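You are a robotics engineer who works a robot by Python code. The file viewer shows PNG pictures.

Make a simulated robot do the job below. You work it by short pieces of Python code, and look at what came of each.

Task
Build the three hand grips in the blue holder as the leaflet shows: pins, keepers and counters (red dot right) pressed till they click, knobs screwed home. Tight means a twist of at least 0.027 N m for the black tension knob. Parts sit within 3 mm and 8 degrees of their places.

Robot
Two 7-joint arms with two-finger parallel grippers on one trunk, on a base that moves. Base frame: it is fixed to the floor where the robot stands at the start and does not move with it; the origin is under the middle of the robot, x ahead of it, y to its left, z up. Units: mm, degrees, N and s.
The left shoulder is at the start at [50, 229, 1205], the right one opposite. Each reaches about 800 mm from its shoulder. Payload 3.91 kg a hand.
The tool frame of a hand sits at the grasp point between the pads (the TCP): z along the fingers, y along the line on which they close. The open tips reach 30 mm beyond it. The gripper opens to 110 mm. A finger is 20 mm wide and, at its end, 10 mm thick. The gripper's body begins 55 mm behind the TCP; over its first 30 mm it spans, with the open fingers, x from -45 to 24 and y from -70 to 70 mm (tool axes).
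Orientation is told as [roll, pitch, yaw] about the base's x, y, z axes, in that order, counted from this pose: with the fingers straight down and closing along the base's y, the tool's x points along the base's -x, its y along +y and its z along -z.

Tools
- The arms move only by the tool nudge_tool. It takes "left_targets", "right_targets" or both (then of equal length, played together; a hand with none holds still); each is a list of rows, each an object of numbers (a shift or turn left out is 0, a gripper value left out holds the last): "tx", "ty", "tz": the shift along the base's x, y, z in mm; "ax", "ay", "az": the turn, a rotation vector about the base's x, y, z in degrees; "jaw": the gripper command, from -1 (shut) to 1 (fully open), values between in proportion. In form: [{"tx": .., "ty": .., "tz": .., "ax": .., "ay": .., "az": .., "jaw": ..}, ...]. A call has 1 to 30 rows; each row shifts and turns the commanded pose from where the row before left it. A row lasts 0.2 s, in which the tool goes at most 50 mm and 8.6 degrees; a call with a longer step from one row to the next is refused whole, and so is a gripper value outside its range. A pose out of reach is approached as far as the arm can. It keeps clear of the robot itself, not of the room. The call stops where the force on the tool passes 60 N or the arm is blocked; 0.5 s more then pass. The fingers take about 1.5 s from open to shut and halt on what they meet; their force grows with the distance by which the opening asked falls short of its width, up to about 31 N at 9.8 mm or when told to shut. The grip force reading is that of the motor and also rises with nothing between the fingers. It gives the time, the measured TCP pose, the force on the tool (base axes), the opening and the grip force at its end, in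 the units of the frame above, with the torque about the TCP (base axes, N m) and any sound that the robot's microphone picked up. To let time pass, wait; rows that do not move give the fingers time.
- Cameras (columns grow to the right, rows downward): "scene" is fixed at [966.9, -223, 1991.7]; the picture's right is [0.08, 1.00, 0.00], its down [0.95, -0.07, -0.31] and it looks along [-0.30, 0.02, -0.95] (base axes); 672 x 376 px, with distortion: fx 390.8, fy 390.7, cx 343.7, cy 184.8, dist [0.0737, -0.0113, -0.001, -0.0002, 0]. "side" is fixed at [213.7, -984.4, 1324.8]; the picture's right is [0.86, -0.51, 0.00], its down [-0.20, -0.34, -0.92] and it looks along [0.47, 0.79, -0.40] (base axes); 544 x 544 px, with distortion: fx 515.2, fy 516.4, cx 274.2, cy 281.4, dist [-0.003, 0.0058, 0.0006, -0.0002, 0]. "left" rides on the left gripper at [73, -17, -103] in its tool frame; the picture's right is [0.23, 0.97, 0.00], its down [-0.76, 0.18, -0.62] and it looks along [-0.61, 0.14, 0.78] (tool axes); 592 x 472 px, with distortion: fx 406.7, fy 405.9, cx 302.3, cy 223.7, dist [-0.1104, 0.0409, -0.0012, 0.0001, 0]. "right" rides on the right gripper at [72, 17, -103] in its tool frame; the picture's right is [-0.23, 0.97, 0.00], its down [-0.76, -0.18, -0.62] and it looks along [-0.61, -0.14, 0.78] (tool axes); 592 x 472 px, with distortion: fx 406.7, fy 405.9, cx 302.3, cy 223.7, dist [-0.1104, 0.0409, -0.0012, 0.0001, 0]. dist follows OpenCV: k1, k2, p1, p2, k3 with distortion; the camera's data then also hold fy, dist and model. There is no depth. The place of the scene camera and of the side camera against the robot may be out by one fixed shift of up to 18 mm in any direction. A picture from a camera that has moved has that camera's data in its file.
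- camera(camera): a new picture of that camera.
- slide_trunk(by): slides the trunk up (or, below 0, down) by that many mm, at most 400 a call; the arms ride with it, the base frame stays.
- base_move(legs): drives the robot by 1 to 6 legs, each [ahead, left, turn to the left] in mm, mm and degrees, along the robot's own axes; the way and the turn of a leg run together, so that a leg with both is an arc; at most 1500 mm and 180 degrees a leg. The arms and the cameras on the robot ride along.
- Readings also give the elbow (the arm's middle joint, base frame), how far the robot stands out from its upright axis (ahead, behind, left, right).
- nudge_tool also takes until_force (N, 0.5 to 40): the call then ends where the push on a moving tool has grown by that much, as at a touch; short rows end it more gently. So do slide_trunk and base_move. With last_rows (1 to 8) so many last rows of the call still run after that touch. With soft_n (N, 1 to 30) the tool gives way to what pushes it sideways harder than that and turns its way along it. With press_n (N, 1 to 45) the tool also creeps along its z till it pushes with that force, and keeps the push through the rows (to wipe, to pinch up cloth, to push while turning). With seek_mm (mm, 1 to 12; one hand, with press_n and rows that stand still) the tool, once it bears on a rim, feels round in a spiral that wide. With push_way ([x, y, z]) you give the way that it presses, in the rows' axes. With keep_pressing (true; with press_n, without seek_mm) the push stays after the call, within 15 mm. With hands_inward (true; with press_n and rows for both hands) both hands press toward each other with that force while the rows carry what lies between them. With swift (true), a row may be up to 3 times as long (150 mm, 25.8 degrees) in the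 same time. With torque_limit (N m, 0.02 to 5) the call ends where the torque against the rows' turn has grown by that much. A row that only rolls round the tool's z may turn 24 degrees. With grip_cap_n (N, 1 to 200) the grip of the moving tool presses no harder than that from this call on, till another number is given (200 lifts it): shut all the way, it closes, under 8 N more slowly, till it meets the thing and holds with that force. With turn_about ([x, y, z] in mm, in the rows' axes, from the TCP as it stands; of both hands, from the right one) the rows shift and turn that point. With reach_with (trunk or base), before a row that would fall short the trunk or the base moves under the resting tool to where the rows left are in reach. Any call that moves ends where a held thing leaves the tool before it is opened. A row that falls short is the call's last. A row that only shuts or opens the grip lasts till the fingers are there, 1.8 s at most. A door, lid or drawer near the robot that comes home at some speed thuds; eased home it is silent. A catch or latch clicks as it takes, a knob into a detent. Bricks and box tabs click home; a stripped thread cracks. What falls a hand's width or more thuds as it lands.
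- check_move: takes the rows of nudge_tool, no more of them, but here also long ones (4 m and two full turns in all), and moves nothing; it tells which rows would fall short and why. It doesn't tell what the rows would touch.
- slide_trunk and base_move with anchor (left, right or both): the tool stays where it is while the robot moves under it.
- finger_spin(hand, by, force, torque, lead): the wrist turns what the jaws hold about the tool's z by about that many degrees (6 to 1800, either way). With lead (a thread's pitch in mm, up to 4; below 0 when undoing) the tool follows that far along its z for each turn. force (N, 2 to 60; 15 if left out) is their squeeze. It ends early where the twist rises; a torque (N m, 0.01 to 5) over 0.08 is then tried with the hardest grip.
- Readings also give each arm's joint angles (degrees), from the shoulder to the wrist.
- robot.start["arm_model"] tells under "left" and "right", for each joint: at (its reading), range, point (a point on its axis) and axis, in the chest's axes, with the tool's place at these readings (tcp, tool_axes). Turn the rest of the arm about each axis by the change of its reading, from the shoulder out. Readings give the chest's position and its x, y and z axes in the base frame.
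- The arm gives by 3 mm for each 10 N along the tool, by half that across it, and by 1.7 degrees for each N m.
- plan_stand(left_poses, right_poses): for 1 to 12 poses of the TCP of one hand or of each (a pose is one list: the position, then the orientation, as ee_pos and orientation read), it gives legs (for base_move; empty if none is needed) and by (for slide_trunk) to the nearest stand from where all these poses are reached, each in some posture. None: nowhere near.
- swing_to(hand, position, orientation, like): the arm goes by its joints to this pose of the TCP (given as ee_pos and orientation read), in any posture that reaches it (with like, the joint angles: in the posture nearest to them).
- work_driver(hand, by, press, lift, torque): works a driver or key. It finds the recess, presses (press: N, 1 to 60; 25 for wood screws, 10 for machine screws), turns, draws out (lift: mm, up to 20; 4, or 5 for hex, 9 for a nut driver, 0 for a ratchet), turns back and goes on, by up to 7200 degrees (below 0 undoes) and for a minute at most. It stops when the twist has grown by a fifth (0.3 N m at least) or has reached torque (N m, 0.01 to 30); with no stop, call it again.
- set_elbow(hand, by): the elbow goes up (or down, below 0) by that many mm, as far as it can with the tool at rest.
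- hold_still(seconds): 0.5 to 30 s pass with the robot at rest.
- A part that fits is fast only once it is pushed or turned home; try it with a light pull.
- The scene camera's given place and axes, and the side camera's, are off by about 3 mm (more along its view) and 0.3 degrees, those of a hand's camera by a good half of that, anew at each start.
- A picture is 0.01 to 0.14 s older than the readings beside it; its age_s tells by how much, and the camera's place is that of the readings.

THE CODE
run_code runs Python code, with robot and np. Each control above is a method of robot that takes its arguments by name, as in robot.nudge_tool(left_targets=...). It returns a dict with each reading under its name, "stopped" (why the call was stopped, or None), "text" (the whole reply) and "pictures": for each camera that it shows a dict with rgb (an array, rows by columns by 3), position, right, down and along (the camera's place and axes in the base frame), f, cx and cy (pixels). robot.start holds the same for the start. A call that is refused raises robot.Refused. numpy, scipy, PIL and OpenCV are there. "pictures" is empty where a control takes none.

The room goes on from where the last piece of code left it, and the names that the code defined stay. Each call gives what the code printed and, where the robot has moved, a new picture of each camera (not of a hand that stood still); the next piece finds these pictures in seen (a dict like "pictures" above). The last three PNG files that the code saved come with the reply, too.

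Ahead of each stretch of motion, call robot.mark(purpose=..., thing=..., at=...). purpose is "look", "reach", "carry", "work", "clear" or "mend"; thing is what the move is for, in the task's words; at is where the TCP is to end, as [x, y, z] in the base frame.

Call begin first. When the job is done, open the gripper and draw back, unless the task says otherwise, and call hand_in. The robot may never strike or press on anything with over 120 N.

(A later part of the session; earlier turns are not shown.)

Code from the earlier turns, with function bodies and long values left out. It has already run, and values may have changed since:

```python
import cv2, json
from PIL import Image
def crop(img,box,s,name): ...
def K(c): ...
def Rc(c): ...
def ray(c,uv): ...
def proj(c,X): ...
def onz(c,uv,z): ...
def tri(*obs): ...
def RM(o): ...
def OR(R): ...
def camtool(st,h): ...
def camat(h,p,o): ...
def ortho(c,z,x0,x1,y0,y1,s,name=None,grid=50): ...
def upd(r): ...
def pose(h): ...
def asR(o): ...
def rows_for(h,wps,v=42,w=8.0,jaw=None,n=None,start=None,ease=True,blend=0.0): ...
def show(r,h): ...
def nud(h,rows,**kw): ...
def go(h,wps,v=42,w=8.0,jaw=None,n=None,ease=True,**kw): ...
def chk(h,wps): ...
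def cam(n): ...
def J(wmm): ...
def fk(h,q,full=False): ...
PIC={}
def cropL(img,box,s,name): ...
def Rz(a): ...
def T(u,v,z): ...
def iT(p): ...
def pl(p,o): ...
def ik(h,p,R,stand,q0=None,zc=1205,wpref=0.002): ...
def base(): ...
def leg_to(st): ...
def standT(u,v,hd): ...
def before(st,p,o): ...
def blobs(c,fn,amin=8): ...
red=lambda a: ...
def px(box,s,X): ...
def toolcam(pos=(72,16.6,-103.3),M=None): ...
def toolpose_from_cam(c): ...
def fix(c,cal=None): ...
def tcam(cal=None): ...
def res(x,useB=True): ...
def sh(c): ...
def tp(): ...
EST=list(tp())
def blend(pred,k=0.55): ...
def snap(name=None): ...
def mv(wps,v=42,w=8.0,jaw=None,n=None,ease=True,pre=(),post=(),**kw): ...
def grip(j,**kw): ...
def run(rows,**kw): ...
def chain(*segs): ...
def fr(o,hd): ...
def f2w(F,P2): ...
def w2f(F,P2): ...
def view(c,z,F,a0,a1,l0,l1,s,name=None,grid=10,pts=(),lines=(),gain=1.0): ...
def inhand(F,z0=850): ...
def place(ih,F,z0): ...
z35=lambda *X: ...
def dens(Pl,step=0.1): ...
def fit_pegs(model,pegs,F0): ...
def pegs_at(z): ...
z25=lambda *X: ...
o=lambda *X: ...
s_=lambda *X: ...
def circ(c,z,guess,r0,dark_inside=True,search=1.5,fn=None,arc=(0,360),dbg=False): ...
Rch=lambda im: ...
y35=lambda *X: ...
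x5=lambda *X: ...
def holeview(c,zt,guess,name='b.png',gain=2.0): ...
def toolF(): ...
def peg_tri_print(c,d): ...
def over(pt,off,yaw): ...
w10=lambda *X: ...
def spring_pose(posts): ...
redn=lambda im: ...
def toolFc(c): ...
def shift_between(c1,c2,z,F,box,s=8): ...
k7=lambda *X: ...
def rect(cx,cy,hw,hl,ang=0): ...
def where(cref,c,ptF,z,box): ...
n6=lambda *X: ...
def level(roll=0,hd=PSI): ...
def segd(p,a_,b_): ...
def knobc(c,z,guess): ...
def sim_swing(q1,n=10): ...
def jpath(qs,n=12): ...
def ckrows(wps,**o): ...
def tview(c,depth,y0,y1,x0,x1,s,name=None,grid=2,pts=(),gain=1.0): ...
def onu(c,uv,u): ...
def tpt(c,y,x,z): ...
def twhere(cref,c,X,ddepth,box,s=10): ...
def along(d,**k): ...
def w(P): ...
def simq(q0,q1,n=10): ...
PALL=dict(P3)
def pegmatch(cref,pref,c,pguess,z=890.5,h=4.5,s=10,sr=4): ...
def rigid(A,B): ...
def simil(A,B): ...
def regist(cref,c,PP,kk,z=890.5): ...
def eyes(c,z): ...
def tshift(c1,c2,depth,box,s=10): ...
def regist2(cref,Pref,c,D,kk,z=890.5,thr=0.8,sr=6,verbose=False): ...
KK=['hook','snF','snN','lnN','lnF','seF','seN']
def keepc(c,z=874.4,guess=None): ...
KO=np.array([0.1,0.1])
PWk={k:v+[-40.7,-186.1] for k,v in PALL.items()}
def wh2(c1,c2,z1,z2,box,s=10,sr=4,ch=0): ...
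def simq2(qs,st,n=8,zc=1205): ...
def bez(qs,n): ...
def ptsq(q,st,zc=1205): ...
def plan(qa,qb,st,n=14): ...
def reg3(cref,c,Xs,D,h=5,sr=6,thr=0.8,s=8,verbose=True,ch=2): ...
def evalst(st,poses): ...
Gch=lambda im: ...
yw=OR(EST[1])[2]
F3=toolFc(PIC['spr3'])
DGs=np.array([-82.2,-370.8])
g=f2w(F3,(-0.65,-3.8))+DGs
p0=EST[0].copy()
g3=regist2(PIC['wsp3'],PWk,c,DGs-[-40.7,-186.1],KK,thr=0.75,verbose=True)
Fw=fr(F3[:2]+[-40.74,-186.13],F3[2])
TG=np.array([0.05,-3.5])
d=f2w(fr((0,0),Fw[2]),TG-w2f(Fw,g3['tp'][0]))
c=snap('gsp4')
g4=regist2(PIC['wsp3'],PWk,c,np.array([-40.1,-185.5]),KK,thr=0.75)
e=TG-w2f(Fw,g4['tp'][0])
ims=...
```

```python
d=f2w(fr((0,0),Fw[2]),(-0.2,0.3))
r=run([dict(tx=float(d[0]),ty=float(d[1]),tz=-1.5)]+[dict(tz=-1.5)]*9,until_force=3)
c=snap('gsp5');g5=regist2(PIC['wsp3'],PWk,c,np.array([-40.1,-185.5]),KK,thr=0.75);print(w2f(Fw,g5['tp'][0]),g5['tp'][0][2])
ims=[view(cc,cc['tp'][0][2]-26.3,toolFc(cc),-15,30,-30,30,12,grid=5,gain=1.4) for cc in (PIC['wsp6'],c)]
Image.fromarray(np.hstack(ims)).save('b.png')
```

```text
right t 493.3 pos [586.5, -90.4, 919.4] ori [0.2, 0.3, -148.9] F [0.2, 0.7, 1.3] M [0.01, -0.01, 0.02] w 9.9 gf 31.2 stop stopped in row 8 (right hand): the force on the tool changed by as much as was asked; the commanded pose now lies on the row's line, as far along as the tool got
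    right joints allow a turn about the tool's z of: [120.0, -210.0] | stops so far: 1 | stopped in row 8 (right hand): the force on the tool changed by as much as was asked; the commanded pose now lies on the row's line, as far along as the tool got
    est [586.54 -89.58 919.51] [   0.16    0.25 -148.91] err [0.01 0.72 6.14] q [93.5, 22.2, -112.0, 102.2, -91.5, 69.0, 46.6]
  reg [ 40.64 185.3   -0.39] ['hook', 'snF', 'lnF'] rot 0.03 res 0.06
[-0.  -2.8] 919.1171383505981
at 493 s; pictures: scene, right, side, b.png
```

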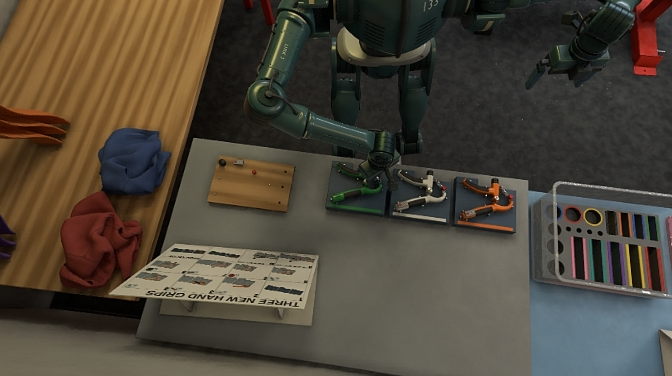

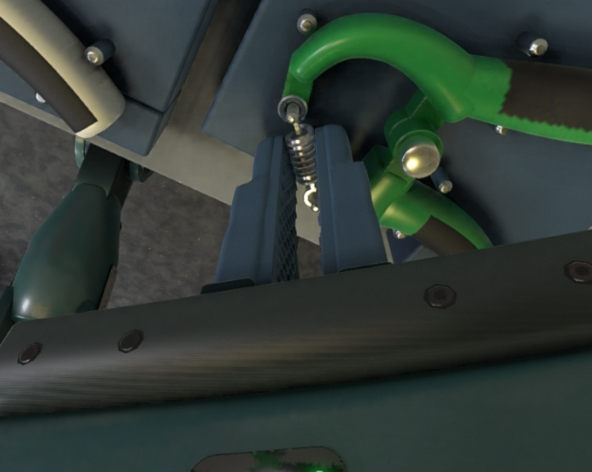

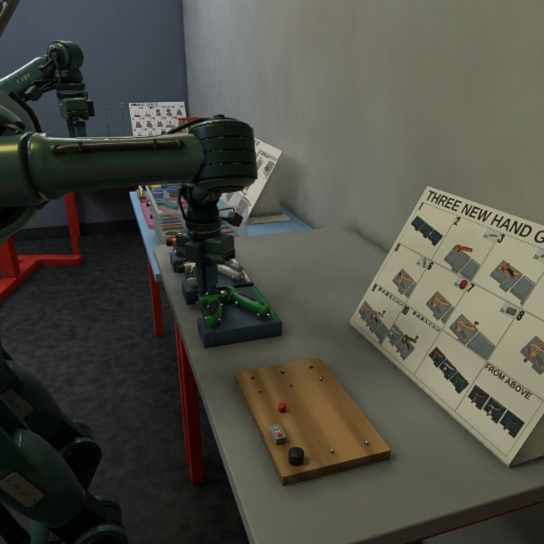

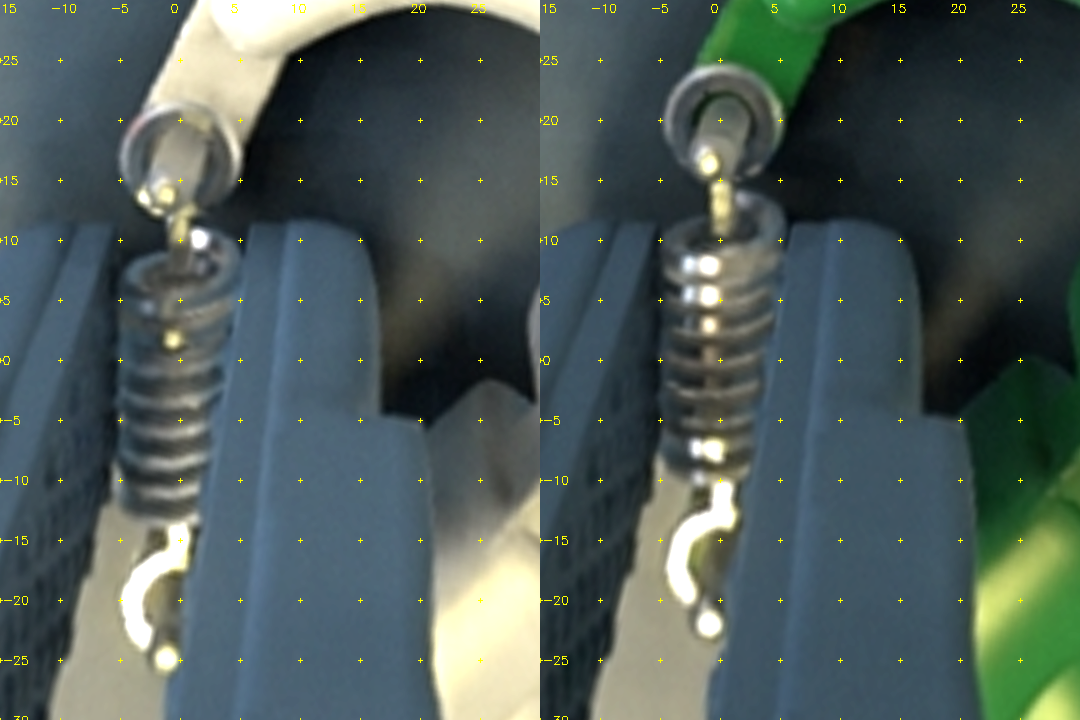

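```python
robot.mark(purpose='clear', thing='spring for the green grip', at=[586.5,-89.6,955])
r=grip(J(13.5));c=snap('gsp6')
g=over([537.4,-458.2],(0.2,0.8),-157)
robot.mark(purpose='reach', thing='red keeper for the green grip', at=[float(g[0]),float(g[1]),898.7])
p0=EST[0].copy()
r=mv([(p0+[0,0,24],None,J(13.5)),(p0+[-4,-40,38],[0,0,-150],J(13.5)),(np.r_[g+[4,40],953],[0,0,-156],J(24)),(np.r_[g,926],[0,0,-157],J(24))],post=[{}])
c=snap('gk0');k0=keepc(c);print(k0)
if np.linalg.norm(k0[0])<4 and k0[2]<0.15:
    g=f2w(toolF(),k0[0]-[0.25,0.6])
    r=mv([(np.r_[g,912],[0,0,-157]),(np.r_[g,898.7],[0,0,-157])],v=12,jaw=J(21))
    c=snap('gk1');k1=keepc(c);print(k1)
    if abs(k1[0][0])<1.3 and abs(k1[0][1]-1)<2.5:
        r=grip(-1);c=snap('gk2');print(tshift(PIC['wk2'],c,24,(-4,3,-6,9)))
ims=[view(cc,874.4,toolFc(cc),-22,22,-20,22,14,grid=5,pts=[(*KO,5.5)]) for cc in (PIC['wk2'],c)]
Image.fromarray(np.hstack(ims)).save('a.png')
```

```text
right t 494.1 pos [586.3, -90.4, 919.3] ori [-0.1, 0.0, -148.9] F [0.3, 0.4, 0.1] M [0.03, 0.0, 0.0] w 14.1 gf 0.0 stop None
    right joints allow a turn about the tool's z of: [120.0, -210.0] | stops so far: 1
right t 496.9 pos [536.7, -458.6, 926.4] ori [-0.3, 0.1, -157.1] F [0.1, -1.1, 0.1] M [-0.01, 0.01, -0.01] w 24.0 gf 0.1 stop None
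    right joints allow a turn about the tool's z of: [170.0, -170.0] | stops so far: 1
    est [ 536.59 -458.79  926.23] [  -0.2    -0.01 -157.03] err [ 0.   -0.46  0.23] q [100.3, 81.6, -118.4, 106.8, -93.6, 72.1, 0.2]
(array([0.61, 0.71]), np.float64(5.814443679652362), 0.037228874934732925)
right t 498.0 pos [537.0, -459.7, 897.6] ori [0.1, -0.4, -157.0] F [-0.2, 0.5, 0.3] M [-0.02, -0.02, -0.03] w 21.1 gf 0.1 stop None
    right joints allow a turn about the tool's z of: [170.0, -170.0] | stops so far: 1
    est [ 536.9  -459.17  898.35] [   0.01   -0.24 -156.98] err [ 0.07 -0.09 -0.35] q [96.6, 79.7, -119.7, 105.2, -95.3, 67.6, 1.1]
(array([0.29, 1.32]), np.float64(5.719208258131754), 0.04134769139744243)
right t 498.5 pos [535.9, -459.1, 899.1] ori [0.3, 0.0, -157.0] F [0.1, -0.4, 0.1] M [0.0, 0.02, -0.02] w 11.3 gf 30.6 stop None
    right joints allow a turn about the tool's z of: [170.0, -170.0] | stops so far: 1
(array([-0.3,  0.9]), 0.93)
at 499 s; pictures: scene, right, side, a.png
```

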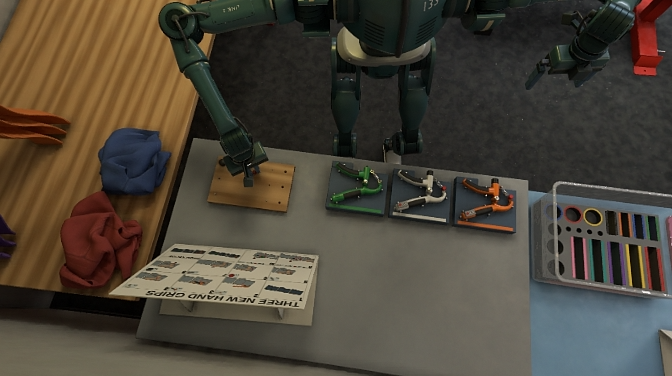

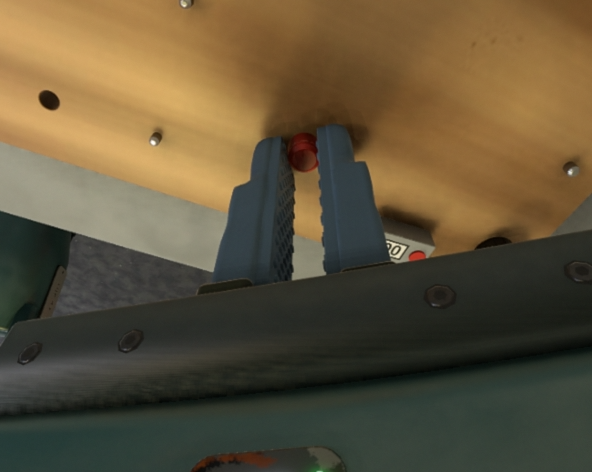

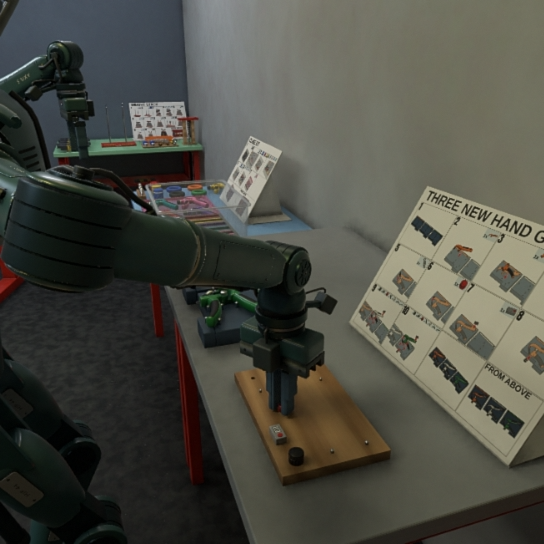

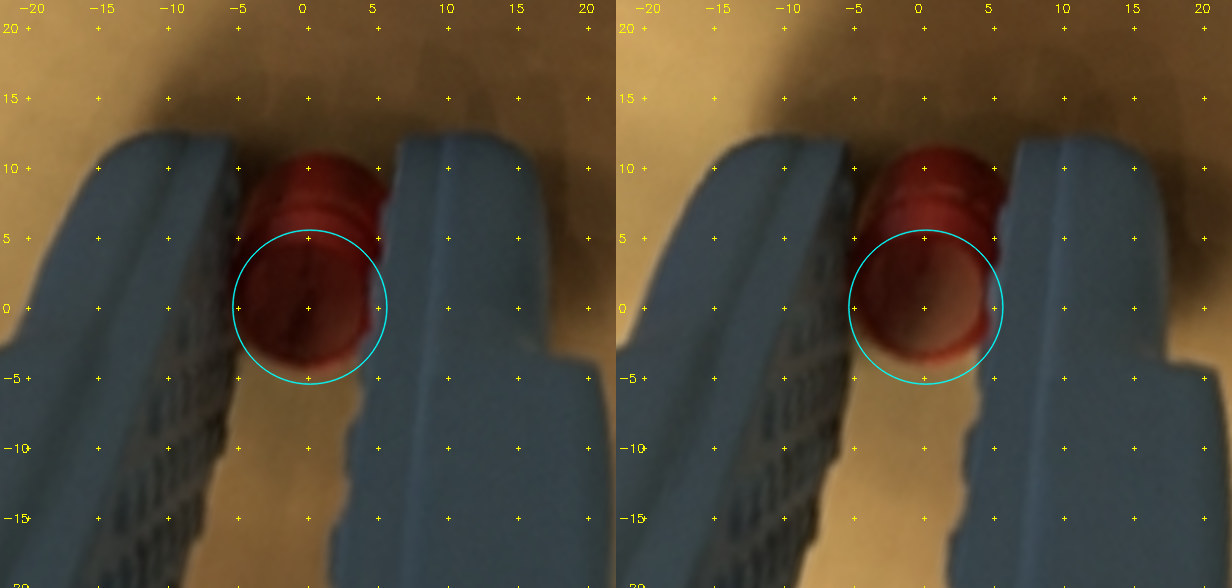

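```python
Fk=toolFc(PIC['wk3']);TG=np.array([-0.1,-1.9]);DGk=np.array([-39.4,-185.2])
g=f2w(Fk,TG)+DGk
robot.mark(purpose='carry', thing='red keeper for the green grip', at=[float(g[0]),float(g[1]),924.5])
p0=EST[0].copy()
r=mv([(p0+[0,0,25],None),(p0+[6,40,58],[0,0,-157]),(np.r_[g+[-5,-30],957],[0,0,-157]),(np.r_[g,939],[0,0,-157])],post=[{}])
c=snap('gk3');g3=regist2(PIC['wk3'],PWk,c,DGk,KK,thr=0.8,verbose=True);e=TG-w2f(Fk,g3['tp'][0]);print(e,g3['tp'][0][2])
ims=[view(cc,890,Fk,-15,20,-8,30,16,grid=5,gain=g_) for cc,g_ in ((PIC['wk3'],1.1),(g3,1.6))]
Image.fromarray(np.hstack(ims)).save('a.png')
```

```text
right t 501.4 pos [602.1, -79.5, 938.9] ori [0.1, 0.4, -157.0] F [0.4, 1.0, 0.3] M [0.01, -0.02, -0.01] w 11.2 gf 31.4 stop None
    right joints allow a turn about the tool's z of: [120.0, -220.0] | stops so far: 1
    est [601.72 -79.82 938.96] [   0.02    0.16 -157.  ] err [-0.31  0.49 -0.04] q [94.9, 20.5, -109.7, 99.0, -88.5, 71.3, 52.4]
[('hook', array([ -39.5, -185.6]), 0.96), ('snF', array([ -39.4, -185.6]), 0.96), ('snN', array([ -38.4, -179.2]), 0.65), ('lnN', array([ -38.7, -190.2]), 0.89), ('lnF', array([ -39.5, -185.6]), 0.99), ('seF', array([ -33.4, -187.9]), 0.46), ('seN', array([ -34.1, -182.8]), 0.61)]
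  reg [ 39.5  185.64   0.1 ] ['hook', 'snF', 'lnF'] rot 0.03 res 0.04
[ 0.94 -0.17] 939.0624099969889
at 501 s; pictures: scene, right, side, a.png
```

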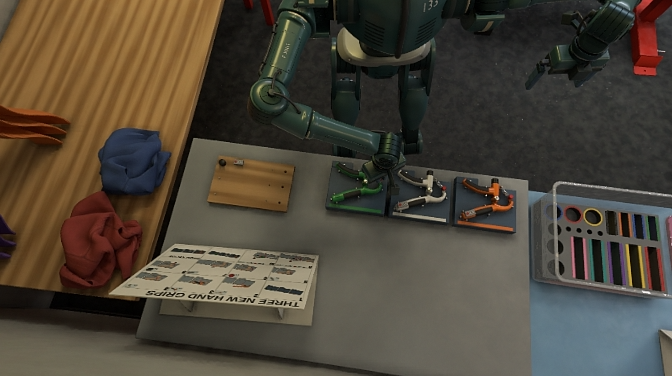

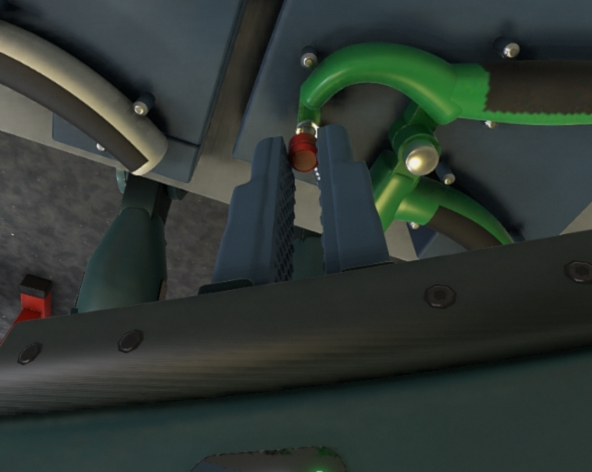

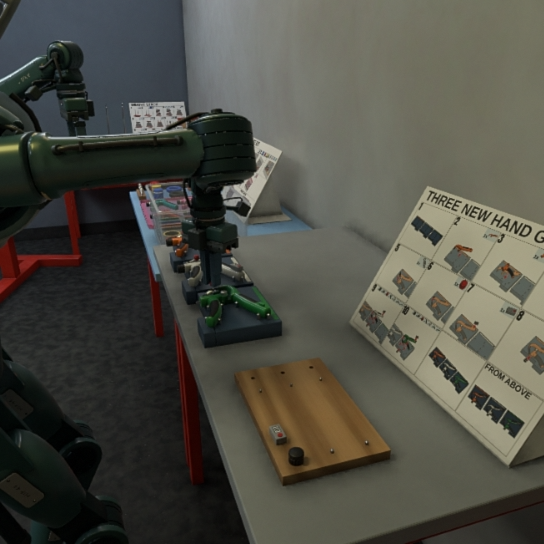

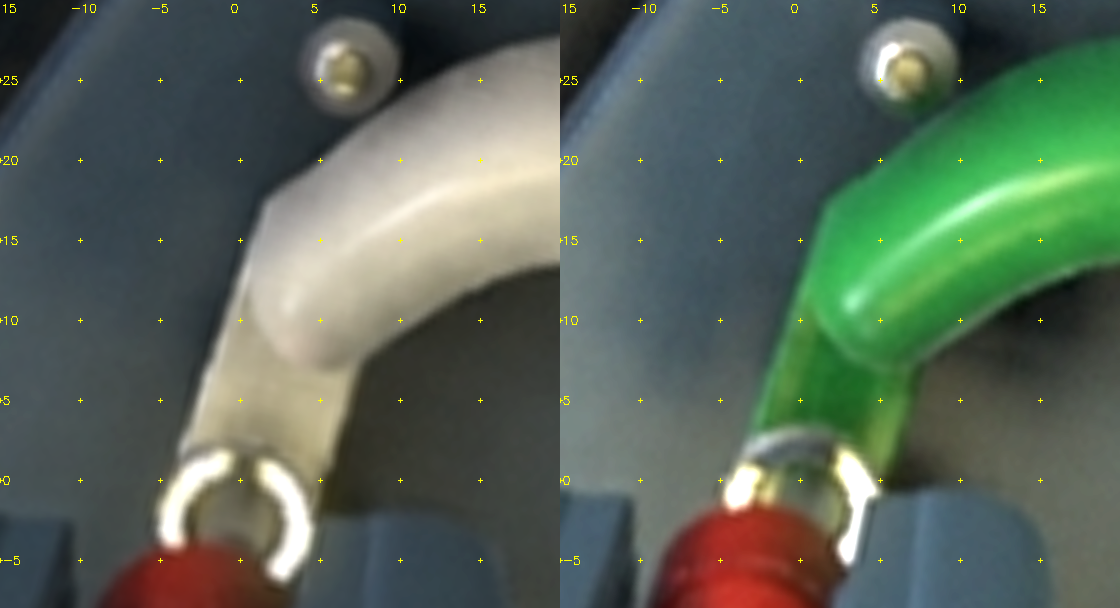

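```python
TG=np.array([-0.2,-2.15]);d=f2w(fr((0,0),Fk[2]),TG-w2f(Fk,g3['tp'][0]))
r=run([dict(tx=float(d[0]),ty=float(d[1]),tz=-4.5)])
c=snap('gk4');g4=regist2(PIC['wk3'],PWk,c,DGk,KK,thr=0.85);e=TG-w2f(Fk,g4['tp'][0]);print(e,g4['tp'][0][2])
if np.linalg.norm(e)<1.2:
    robot.mark(purpose='work', thing='red keeper for the green grip', at=[float(EST[0][0]),float(EST[0][1]),924.5])
    d=f2w(fr((0,0),Fk[2]),e)
    r=run([dict(tx=float(d[0]),ty=float(d[1]),tz=-1)]+[dict(tz=-1.5)]*9,until_force=15)
    c=snap('gk5');g5=regist2(PIC['wk3'],PWk,c,DGk,KK,thr=0.85);print(w2f(Fk,g5['tp'][0]),g5['tp'][0][2])
    ims=[np.array(cropL(np.clip(PIC[k]['rgb']*1.6,0,255).astype(np.uint8),(270,90,340,185),6,'a.png')) for k in ('gk5','wk5')]
    Image.fromarray(np.hstack(ims)).save('a.png')
```

```text
right t 501.9 pos [601.5, -80.5, 934.2] ori [-0.1, 0.3, -156.9] F [-0.1, 0.9, 0.5] M [0.0, -0.01, 0.0] w 11.2 gf 31.0 stop None
    right joints allow a turn about the tool's z of: [120.0, -220.0] | stops so far: 1
    est [601.34 -80.59 934.71] [  -0.04    0.2  -156.99] err [-0.32  0.16  0.24] q [94.5, 20.6, -110.0, 98.9, -88.9, 71.0, 52.3]
  reg [ 39.71 185.25   0.04] ['hook', 'snF', 'lnF'] rot 0.05 res 0.1
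[-0.16  0.18] 934.7477360256742
right t 504.2 pos [600.8, -80.1, 924.7] ori [0.1, 0.6, -156.9] F [-0.9, 0.6, 11.1] M [-0.1, 0.0, 0.01] w 11.2 gf 30.4 stop None
    right joints allow a turn about the tool's z of: [120.0, -220.0] | heard: snap | stops so far: 1
    est [601.5  -79.58 924.71] [   0.08    0.57 -156.89] err [0.05 0.8  4.5 ] q [93.3, 20.3, -110.6, 98.4, -90.2, 70.0, 52.4]
  reg [ 39.42 184.73   0.15] ['hook', 'snF', 'lnF'] rot -0.01 res 0.06
[-0.55 -2.27] 924.8581494303003
at 504 s; pictures: scene, right, side, a.png
```

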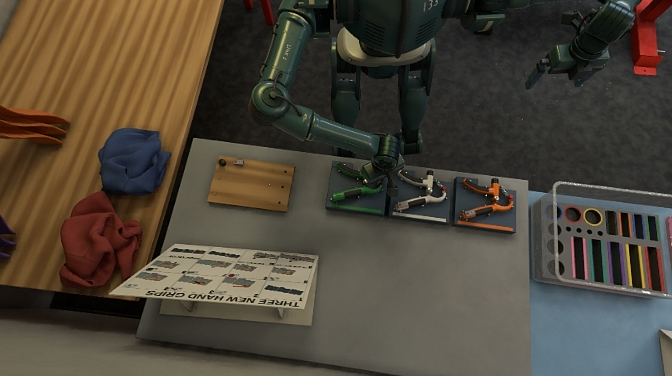

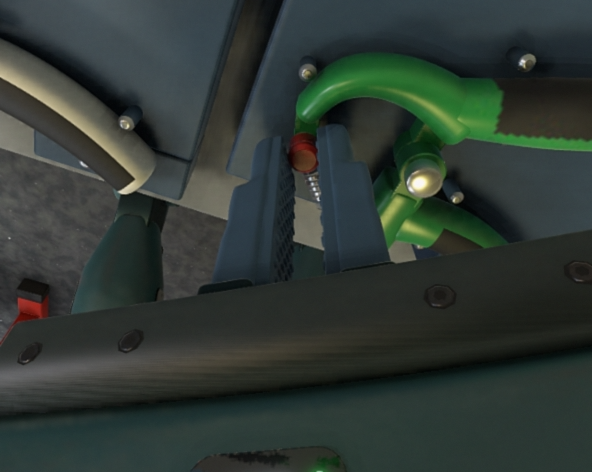

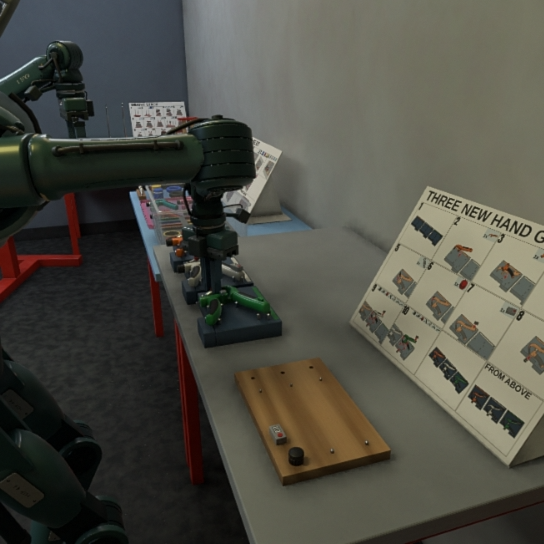

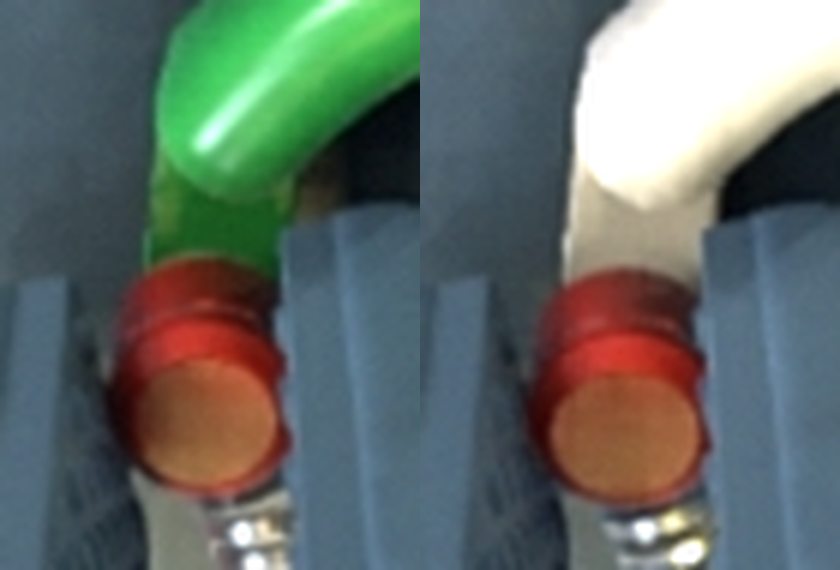

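```python
robot.mark(purpose='clear', thing='red keeper for the green grip', at=[601,-80,960])
r=run([dict(tz=3.3),dict(jaw=J(19))]);EST[:]=list(tp())
cs=PIC['wc0'];dot=onz(cs,[186.3,171],876.3);dis=onz(cs,[174.5,146],876.3);yw=np.degrees(np.arctan2(*(dot-dis)[1::-1]));print(dot,dis,yw)
yw=-102.3;g=dot[:2]-9.0*np.array([np.cos(np.radians(yw)),np.sin(np.radians(yw))]);print(g)
robot.mark(purpose='reach', thing='counter for the green grip', at=[float(g[0]),float(g[1]),899.2])
p0=EST[0].copy()
r=mv([(p0+[0,0,22],None,J(19)),(p0+[-8,-40,38],[0,0,-153],J(19)),(np.r_[g+[9,42],955],[0,0,-106],J(28)),(np.r_[g,928],[0,0,yw],J(28))],post=[{}])
c=snap('gc0')
print([tshift(PIC['wc0'],c,52,b) for b in [(-3,7,-14,10),(-3,7,-15,-6),(-3,7,1,10)]])
ims=[view(cc,876.3,toolFc(cc),-25,25,-25,25,12,grid=5,lines=[rect(0,0,7.25,13.65)]) for cc in (PIC['wc0'],c)]
Image.fromarray(np.hstack(ims)).save('a.png')
```

```text
right t 504.9 pos [601.9, -81.2, 921.4] ori [0.0, 0.2, -156.9] F [1.0, -0.6, -0.6] M [-0.02, -0.05, 0.0] w 18.9 gf 0.0 stop None
    right joints allow a turn about the tool's z of: [120.0, -220.0] | stops so far: 1
    est [601.98 -81.1  922.53] [  -0.05    0.09 -156.9 ] err [ 0.48 -1.53 -5.48] q [93.1, 20.4, -110.6, 98.1, -89.9, 70.1, 52.0]
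[ 501.71 -514.7   876.3 ] [ 504.42 -502.24  876.3 ] -102.23947284875686
[ 503.63 -505.91]
right t 507.9 pos [503.5, -506.0, 927.7] ori [0.0, 0.0, -102.3] F [-0.4, -0.4, -0.6] M [0.02, 0.03, 0.0] w 28.1 gf 0.1 stop None
    right joints allow a turn about the tool's z of: [230.0, -110.0] | stops so far: 1
    est [ 503.55 -505.98  927.76] [  -0.04   -0.04 -102.31] err [-0.08 -0.08 -0.24] q [100.6, 90.7, -117.2, 106.4, -94.9, 74.2, -63.4]
[(array([-4.,  2.]), 0.89), (array([-4. ,  2.1]), 0.95), (array([-4.,  2.]), 0.83)]
at 508 s; pictures: scene, right, side, a.png
```

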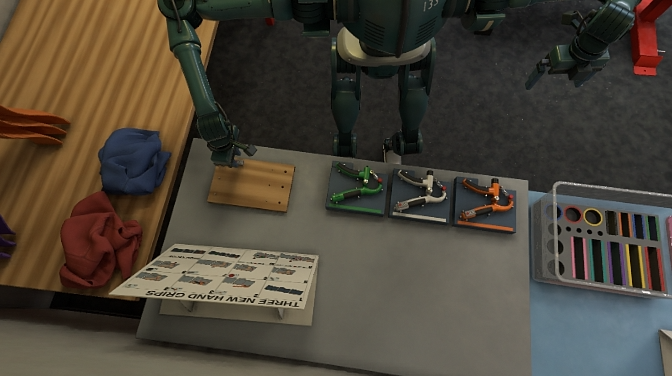

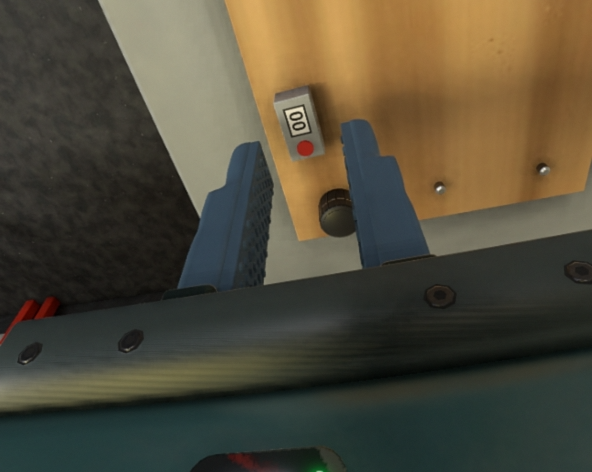

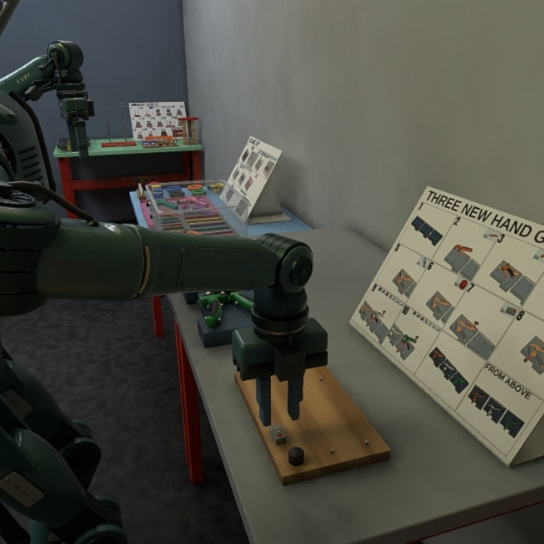

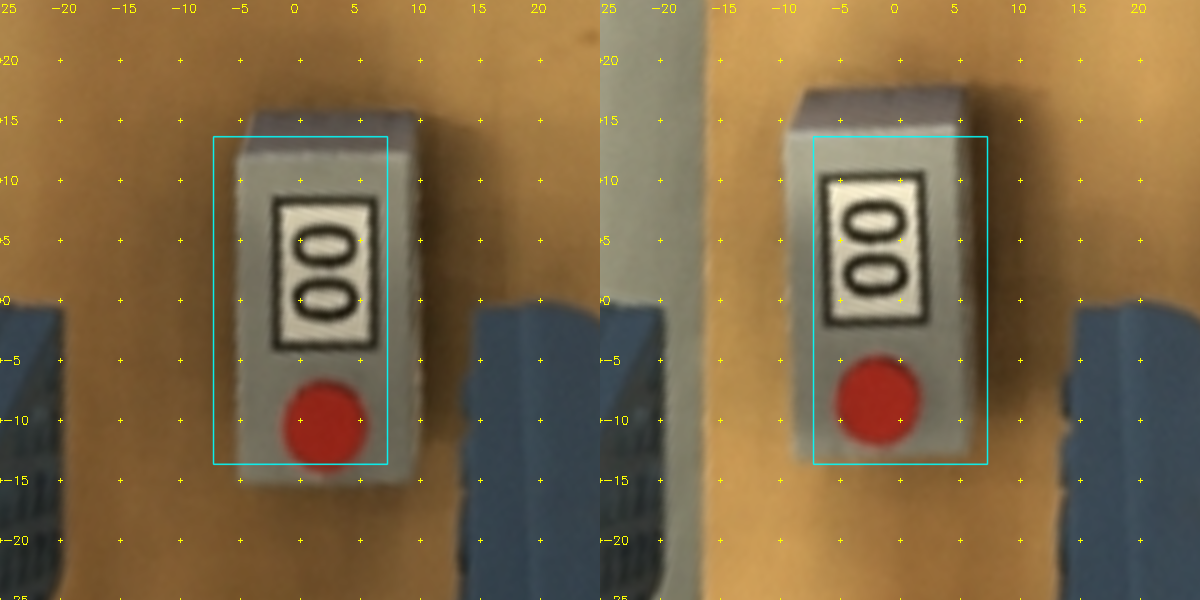

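```python
g=f2w(toolF(),(-2.0,0.6));yw=OR(EST[1])[2]+1.6
r=mv([(np.r_[g,912],[0,0,yw]),(np.r_[g,899.2],[0,0,yw])],v=12,jaw=J(26))
c=snap('gc1');t=tshift(PIC['wc2'],c,23,(-5,4,-13,11));print(t)
if np.abs(t[0]).max()<2 and t[1]>0.8:
    r=grip(-1);c=snap('gc2');print([tshift(PIC['wc2'],c,23,b) for b in [(-5,4,-13,11),(-5,4,-13,-5),(-5,4,3,11)]])
    g=np.array([685.66,-23.55])+[-40.5,-185.6]
    robot.mark(purpose='carry', thing='counter for the green grip', at=[float(g[0]),float(g[1]),937])
    p0=EST[0].copy()
    r=mv([(p0+[0,0,25],None),(p0+[18,38,58],[0,0,-98]),(np.r_[g+[-14,-30],958],[0,0,-81]),(np.r_[g,945.5],[0,0,-79.3])],post=[{}])
    c=snap('gc3')
    def wh3(c1,c2,box,s=10,sr=5,z=903.3):
        g_=lambda im:im[...,1].astype(np.float32)
        g1=g_(view(c1,z,toolFc(c1),*box,s,grid=0));g2=g_(view(c2,z,toolFc(c2),box[0]-sr,box[1]+sr,box[2]-sr,box[3]+sr,s,grid=0))
        m=cv2.matchTemplate(g2,g1,cv2.TM_CCOEFF_NORMED);_,mx,_,l=cv2.minMaxLoc(m)
        return np.round([l[0]/s-sr,-(l[1]/s-sr)],2),round(mx,2)
    print([wh3(PIC['wc7'],c,b) for b in [(-7,5,15,23),(-7,-1,22,34),(-7,-1,34,44)]])
    ims=[view(cc,903.3,toolFc(cc),-18,18,-16,52,11,grid=5,gain=g_) for cc,g_ in ((PIC['wc7'],1.1),(c,1.6))]
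    Image.fromarray(np.hstack(ims)).save('a.png')
```

```text
right t 509.0 pos [502.6, -504.1, 897.6] ori [0.0, -0.1, -100.9] F [-0.1, 0.0, 0.0] M [0.02, -0.03, -0.02] w 26.4 gf 0.1 stop None
    right joints allow a turn about the tool's z of: [230.0, -100.0] | stops so far: 1
    est [ 502.38 -504.5   898.56] [  -0.02   -0.06 -100.84] err [ 0.66  0.47 -0.64] q [97.0, 88.9, -119.3, 105.3, -96.1, 68.6, -63.7]
(array([ 0.2, -2.6]), 0.97)
at 509 s; pictures: scene, right, side
```

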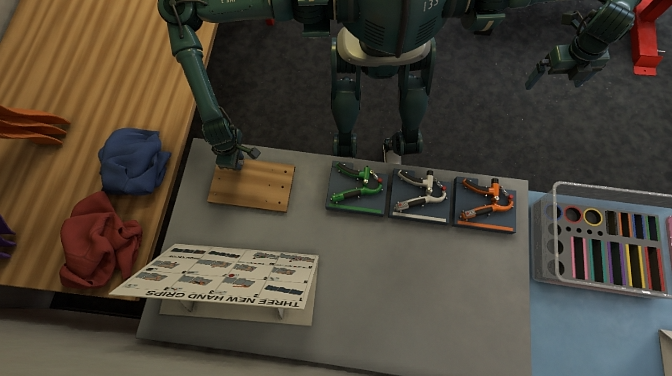

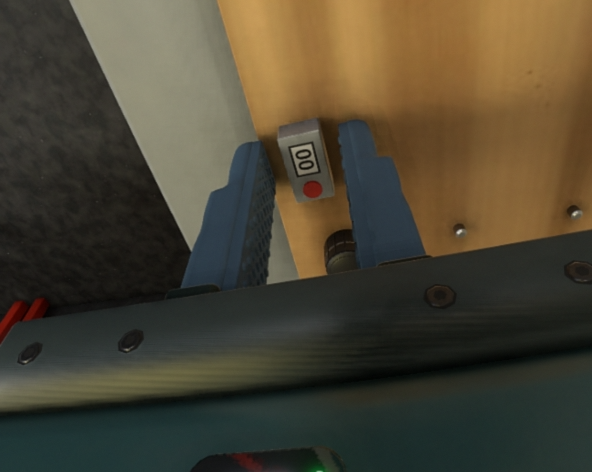

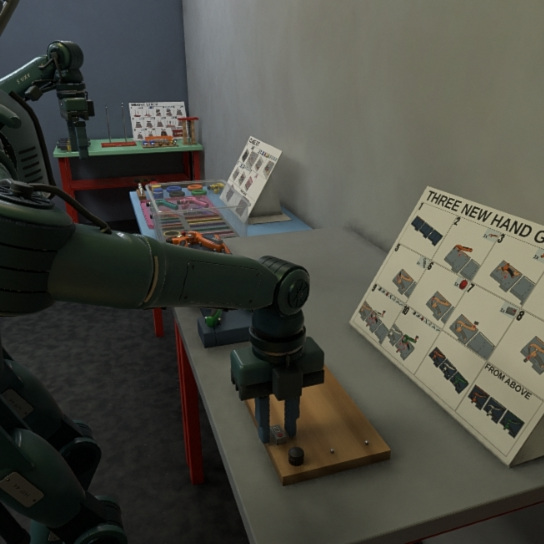

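```python
r=grip(-1);c=snap('gc2');ts=[tshift(PIC['wc2'],c,23,b,s=20) for b in [(-5,4,-13,11),(-5,4,-13,-5),(-5,4,3,11)]];print(ts)
g=np.array([685.66,-23.55])+[-40.5,-185.6]+f2w(fr((0,0),-79.3+90),(0,1.8))
robot.mark(purpose='carry', thing='counter for the green grip', at=[float(g[0]),float(g[1]),936])
p0=EST[0].copy()
r=mv([(p0+[0,0,25],None),(p0+[18,38,58],[0,0,-98]),(np.r_[g+[-14,-30],958],[0,0,-81]),(np.r_[g,944.5],[0,0,-79.3])],post=[{}])
c=snap('gc3')
def wh3(c1,c2,box,s=10,sr=5,z=903.3,z2=None):
    g_=lambda im:im[...,1].astype(np.float32)
    g1=g_(view(c1,z,toolFc(c1),*box,s,grid=0));g2=g_(view(c2,z if z2 is None else z2,toolFc(c2),box[0]-sr,box[1]+sr,box[2]-sr,box[3]+sr,s,grid=0))
    m=cv2.matchTemplate(g2,g1,cv2.TM_CCOEFF_NORMED);_,mx,_,l=cv2.minMaxLoc(m)
    return np.round([l[0]/s-sr,-(l[1]/s-sr)],2),round(mx,2)
print([wh3(PIC['wc7'],c,b) for b in [(-7,5,15,23),(-7,-1,22,34),(-7,-1,34,44)]])
ims=[view(cc,903.3,toolFc(cc),-18,18,-16,52,11,grid=5,gain=g_) for cc,g_ in ((PIC['wc7'],1.1),(c,1.6))]
Image.fromarray(np.hstack(ims)).save('a.png')
ims=[tview(cc,23,-12,12,-18,22,16,grid=2)[0] for cc in (PIC['wc7'],c)]
Image.fromarray(np.hstack(ims)).save('b.png')
```

```text
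right t 509.8 pos [502.6, -504.1, 897.7] ori [0.0, -0.1, -100.9] F [0.1, 0.6, -0.4] M [-0.02, 0.02, -0.03] w 14.4 gf 31.0 stop None
    right joints allow a turn about the tool's z of: [230.0, -100.0] | stops so far: 1
[(array([-0.1, -2.5]), 0.97), (array([-0.15, -2.6 ]), 0.94), (array([-0.1, -2.5]), 0.98)]
right t 512.3 pos [643.3, -207.2, 945.4] ori [-0.1, 0.2, -79.5] F [0.3, 0.9, 0.2] M [0.01, 0.0, 0.02] w 14.3 gf 30.3 stop None
    right joints allow a turn about the tool's z of: [220.0, -120.0] | stops so far: 1
    est [ 643.92 -206.38  945.18] [ -0.06   0.09 -79.4 ] err [-0.91  1.    0.68] q [98.0, 37.0, -113.5, 96.6, -85.3, 70.6, -45.1]
[(array([ 0.3, -4.4]), 0.98), (array([ 0.2, -4.4]), 1.0), (array([0.2, 2.1]), 1.0)]
at 512 s; pictures: scene, right, side, a.png, b.png
```

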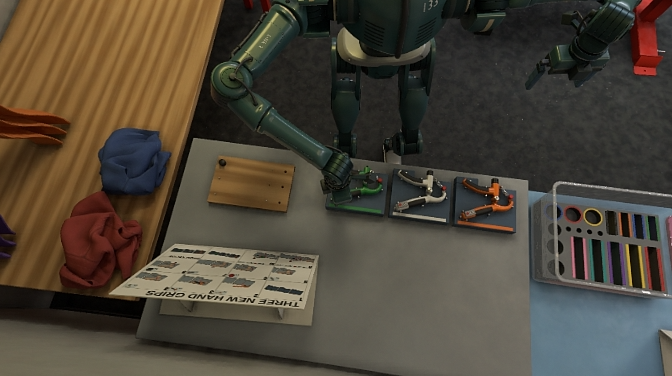

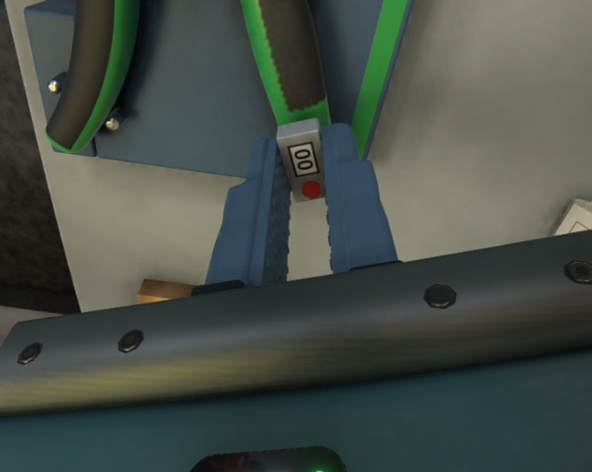

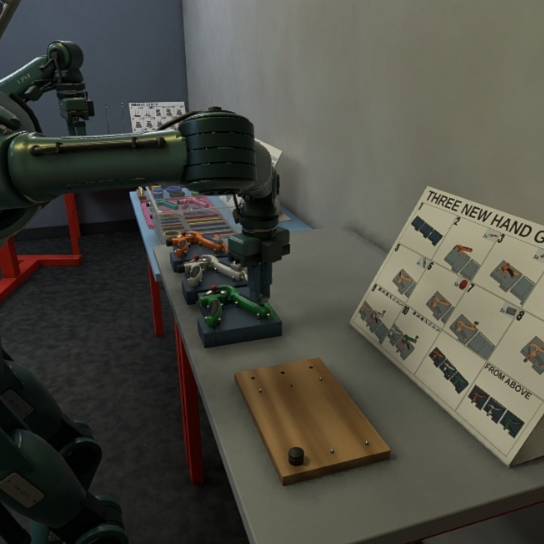

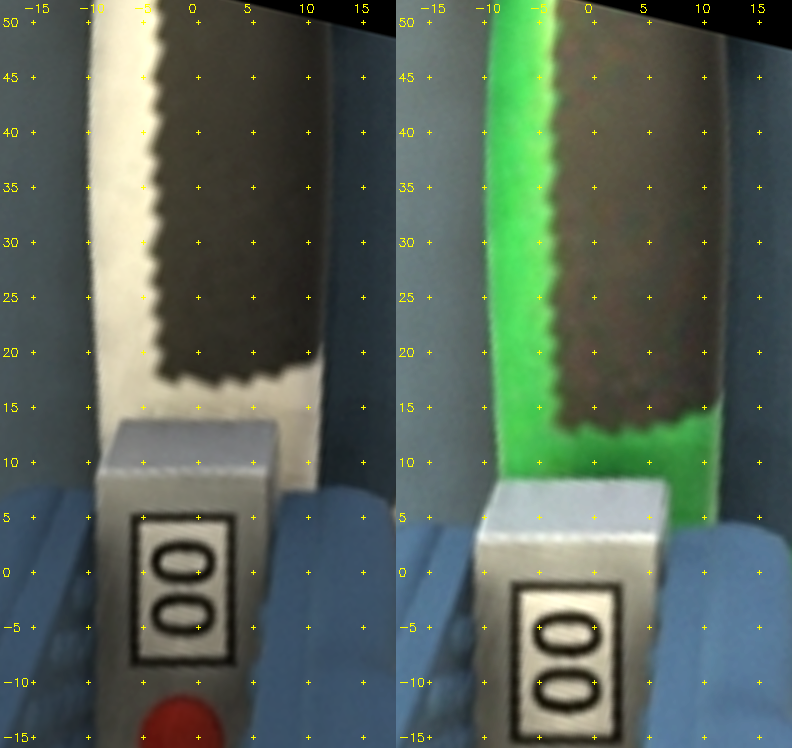

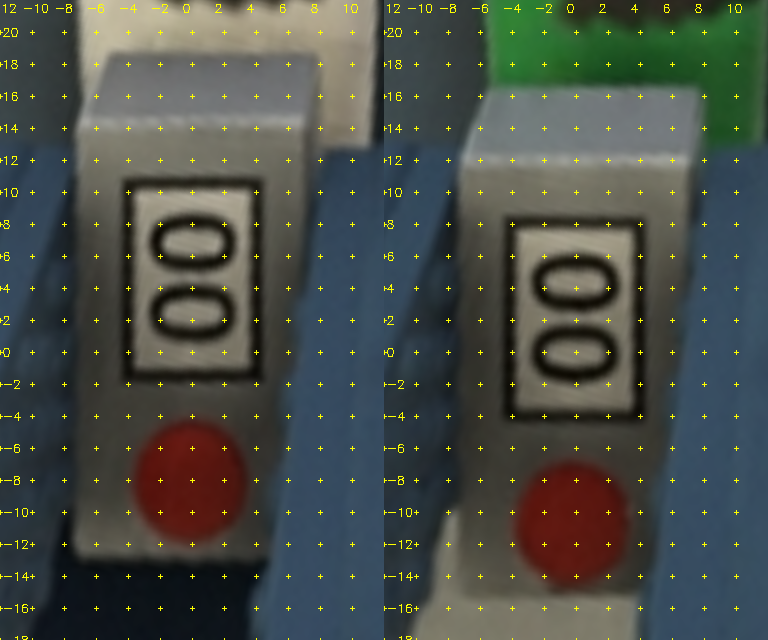

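```python
d=f2w(fr((0,0),toolF()[2]),(0.3,-2.45))
r=run([dict(tx=float(d[0]),ty=float(d[1]),tz=-2.7),{}])
c=snap('gc4')
m=[wh3(PIC['wc7'],c,b,sr=4) for b in [(-7,5,15,23)]];print(m)
# true height against the white seat, from the far pegs and the pad's end
cw=PIC['wc7'];Pw={k:v+[-40.7,-186.0] for k,v in PALL.items()}
pad=f2w(toolFc(cw),(-1,19));A=[];Bq=[]
for k in ('seF','seN'):
    b_=pegmatch(cw,Pw[k],c,Pw[k]+[-40.8,-185.6],h=3.5,sr=4);print(k,b_[0]-Pw[k],b_[1])
print('pad',f2w(toolFc(c),np.array([-1,19])+m[0][0])-pad,c['tp'][0][2])
ims=[view(cc,903.3,toolFc(cc),-18,18,-6,32,16,grid=2,gain=g_) for cc,g_ in ((PIC['wc6'],1.1),(c,1.6))]
Image.fromarray(np.hstack(ims)).save('a.png')
```

```text
right t 512.9 pos [643.6, -209.3, 943.2] ori [-0.1, 0.2, -79.5] F [0.7, 0.3, -0.5] M [0.01, -0.02, 0.01] w 14.3 gf 31.0 stop None
    right joints allow a turn about the tool's z of: [220.0, -120.0] | stops so far: 1
    est [ 643.88 -208.93  943.  ] [ -0.09   0.14 -79.48] err [-0.79 -0.2   0.52] q [97.8, 37.3, -113.7, 96.5, -85.5, 70.4, -45.5]
[(array([ 0.1, -1. ]), 0.99)]
seF [ -41.4 -186.3] 0.96
seN [ -41.4 -186.2] 0.99
pad [ -41.39 -186.32] 942.997138447676
at 513 s; pictures: scene, right, side, a.png
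```

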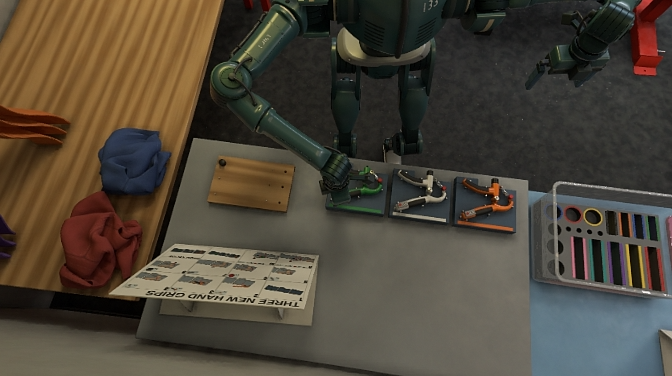

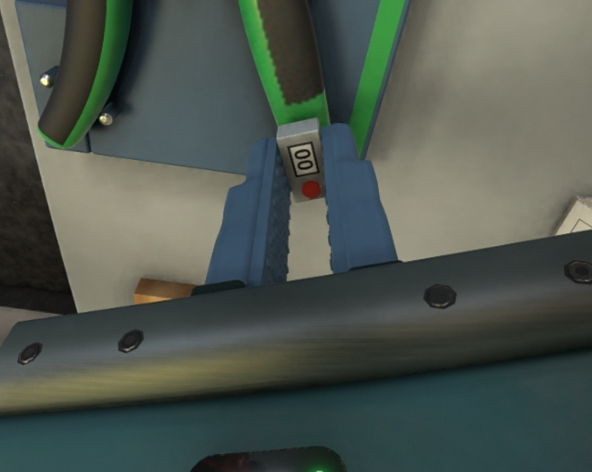

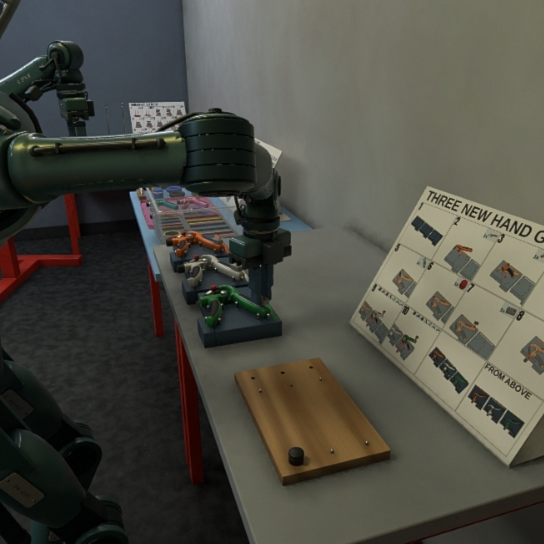

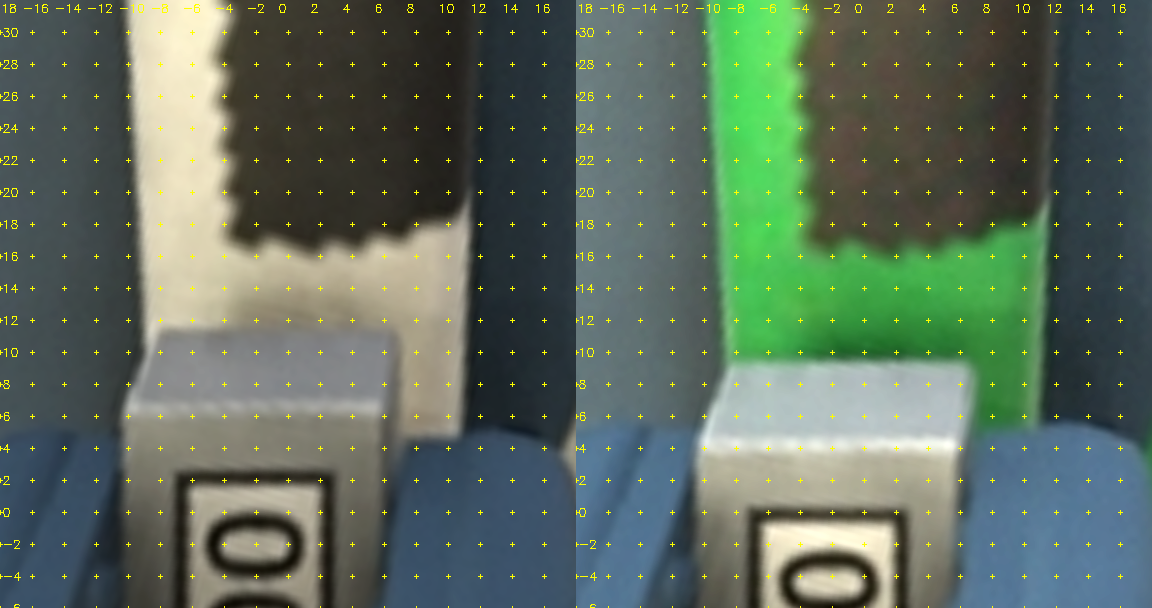

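```python
d=f2w(fr((0,0),toolF()[2]),(0.15,0.9))
r=run([dict(tx=float(d[0]),ty=float(d[1]),tz=-0.8)])
c=snap('gc5');m=wh3(PIC['wc7'],c,(-7,5,15,23),sr=4);e=m[0]-[-0.05,-1.95];print(m,e)
if np.linalg.norm(e)<0.75:
    robot.mark(purpose='work', thing='counter for the green grip', at=[float(EST[0][0]),float(EST[0][1]),936.5])
    d=f2w(fr((0,0),toolF()[2]),e*0.8)
    r=run([dict(tx=float(d[0]),ty=float(d[1]))]+[dict(tz=-1.2)]*9,until_force=8)
    c=snap('gc6');print(wh3(PIC['wc7'],c,(-7,5,15,23),sr=4))
    ims=[view(cc,903.3,toolFc(cc),-18,18,-16,52,11,grid=5,gain=g_) for cc,g_ in ((PIC['wc7'],1.1),(c,1.6))]
    Image.fromarray(np.hstack(ims)).save('a.png')
```

```text
right t 513.2 pos [644.1, -208.0, 941.5] ori [0.1, 0.3, -79.0] F [-1.1, -0.2, 0.4] M [-0.05, 0.01, 0.01] w 14.3 gf 30.7 stop None
    right joints allow a turn about the tool's z of: [220.0, -120.0] | stops so far: 1
    est [ 643.95 -207.96  942.21] [ -0.03   0.18 -79.23] err [0.08 0.06 0.02] q [97.7, 37.2, -113.7, 96.4, -85.6, 70.3, -45.9]
(array([ 0.2, -2.1]), 0.99) [ 0.25 -0.15]
right t 515.8 pos [645.6, -208.3, 936.6] ori [0.1, 0.2, -79.0] F [-0.2, 0.4, -0.4] M [-0.1, -0.01, 0.03] w 14.3 gf 31.5 stop stopped in row 10 (right hand): the force on the tool changed by as much as was asked; the commanded pose now lies on the row's line, as far along as the tool got
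    right joints allow a turn about the tool's z of: [220.0, -120.0] | heard: snap | stops so far: 1 | stopped in row 10 (right hand): the force on the tool changed by as much as was asked; the commanded pose now lies on the row's line, as far along as the tool got
    est [ 644.89 -208.29  936.98] [  0.03   0.12 -79.07] err [ 0.72 -0.25  5.57] q [97.0, 37.0, -113.8, 96.2, -86.2, 69.9, -45.8]
(array([ 0., -2.]), 0.99)
at 516 s; pictures: scene, right, side, a.png
```

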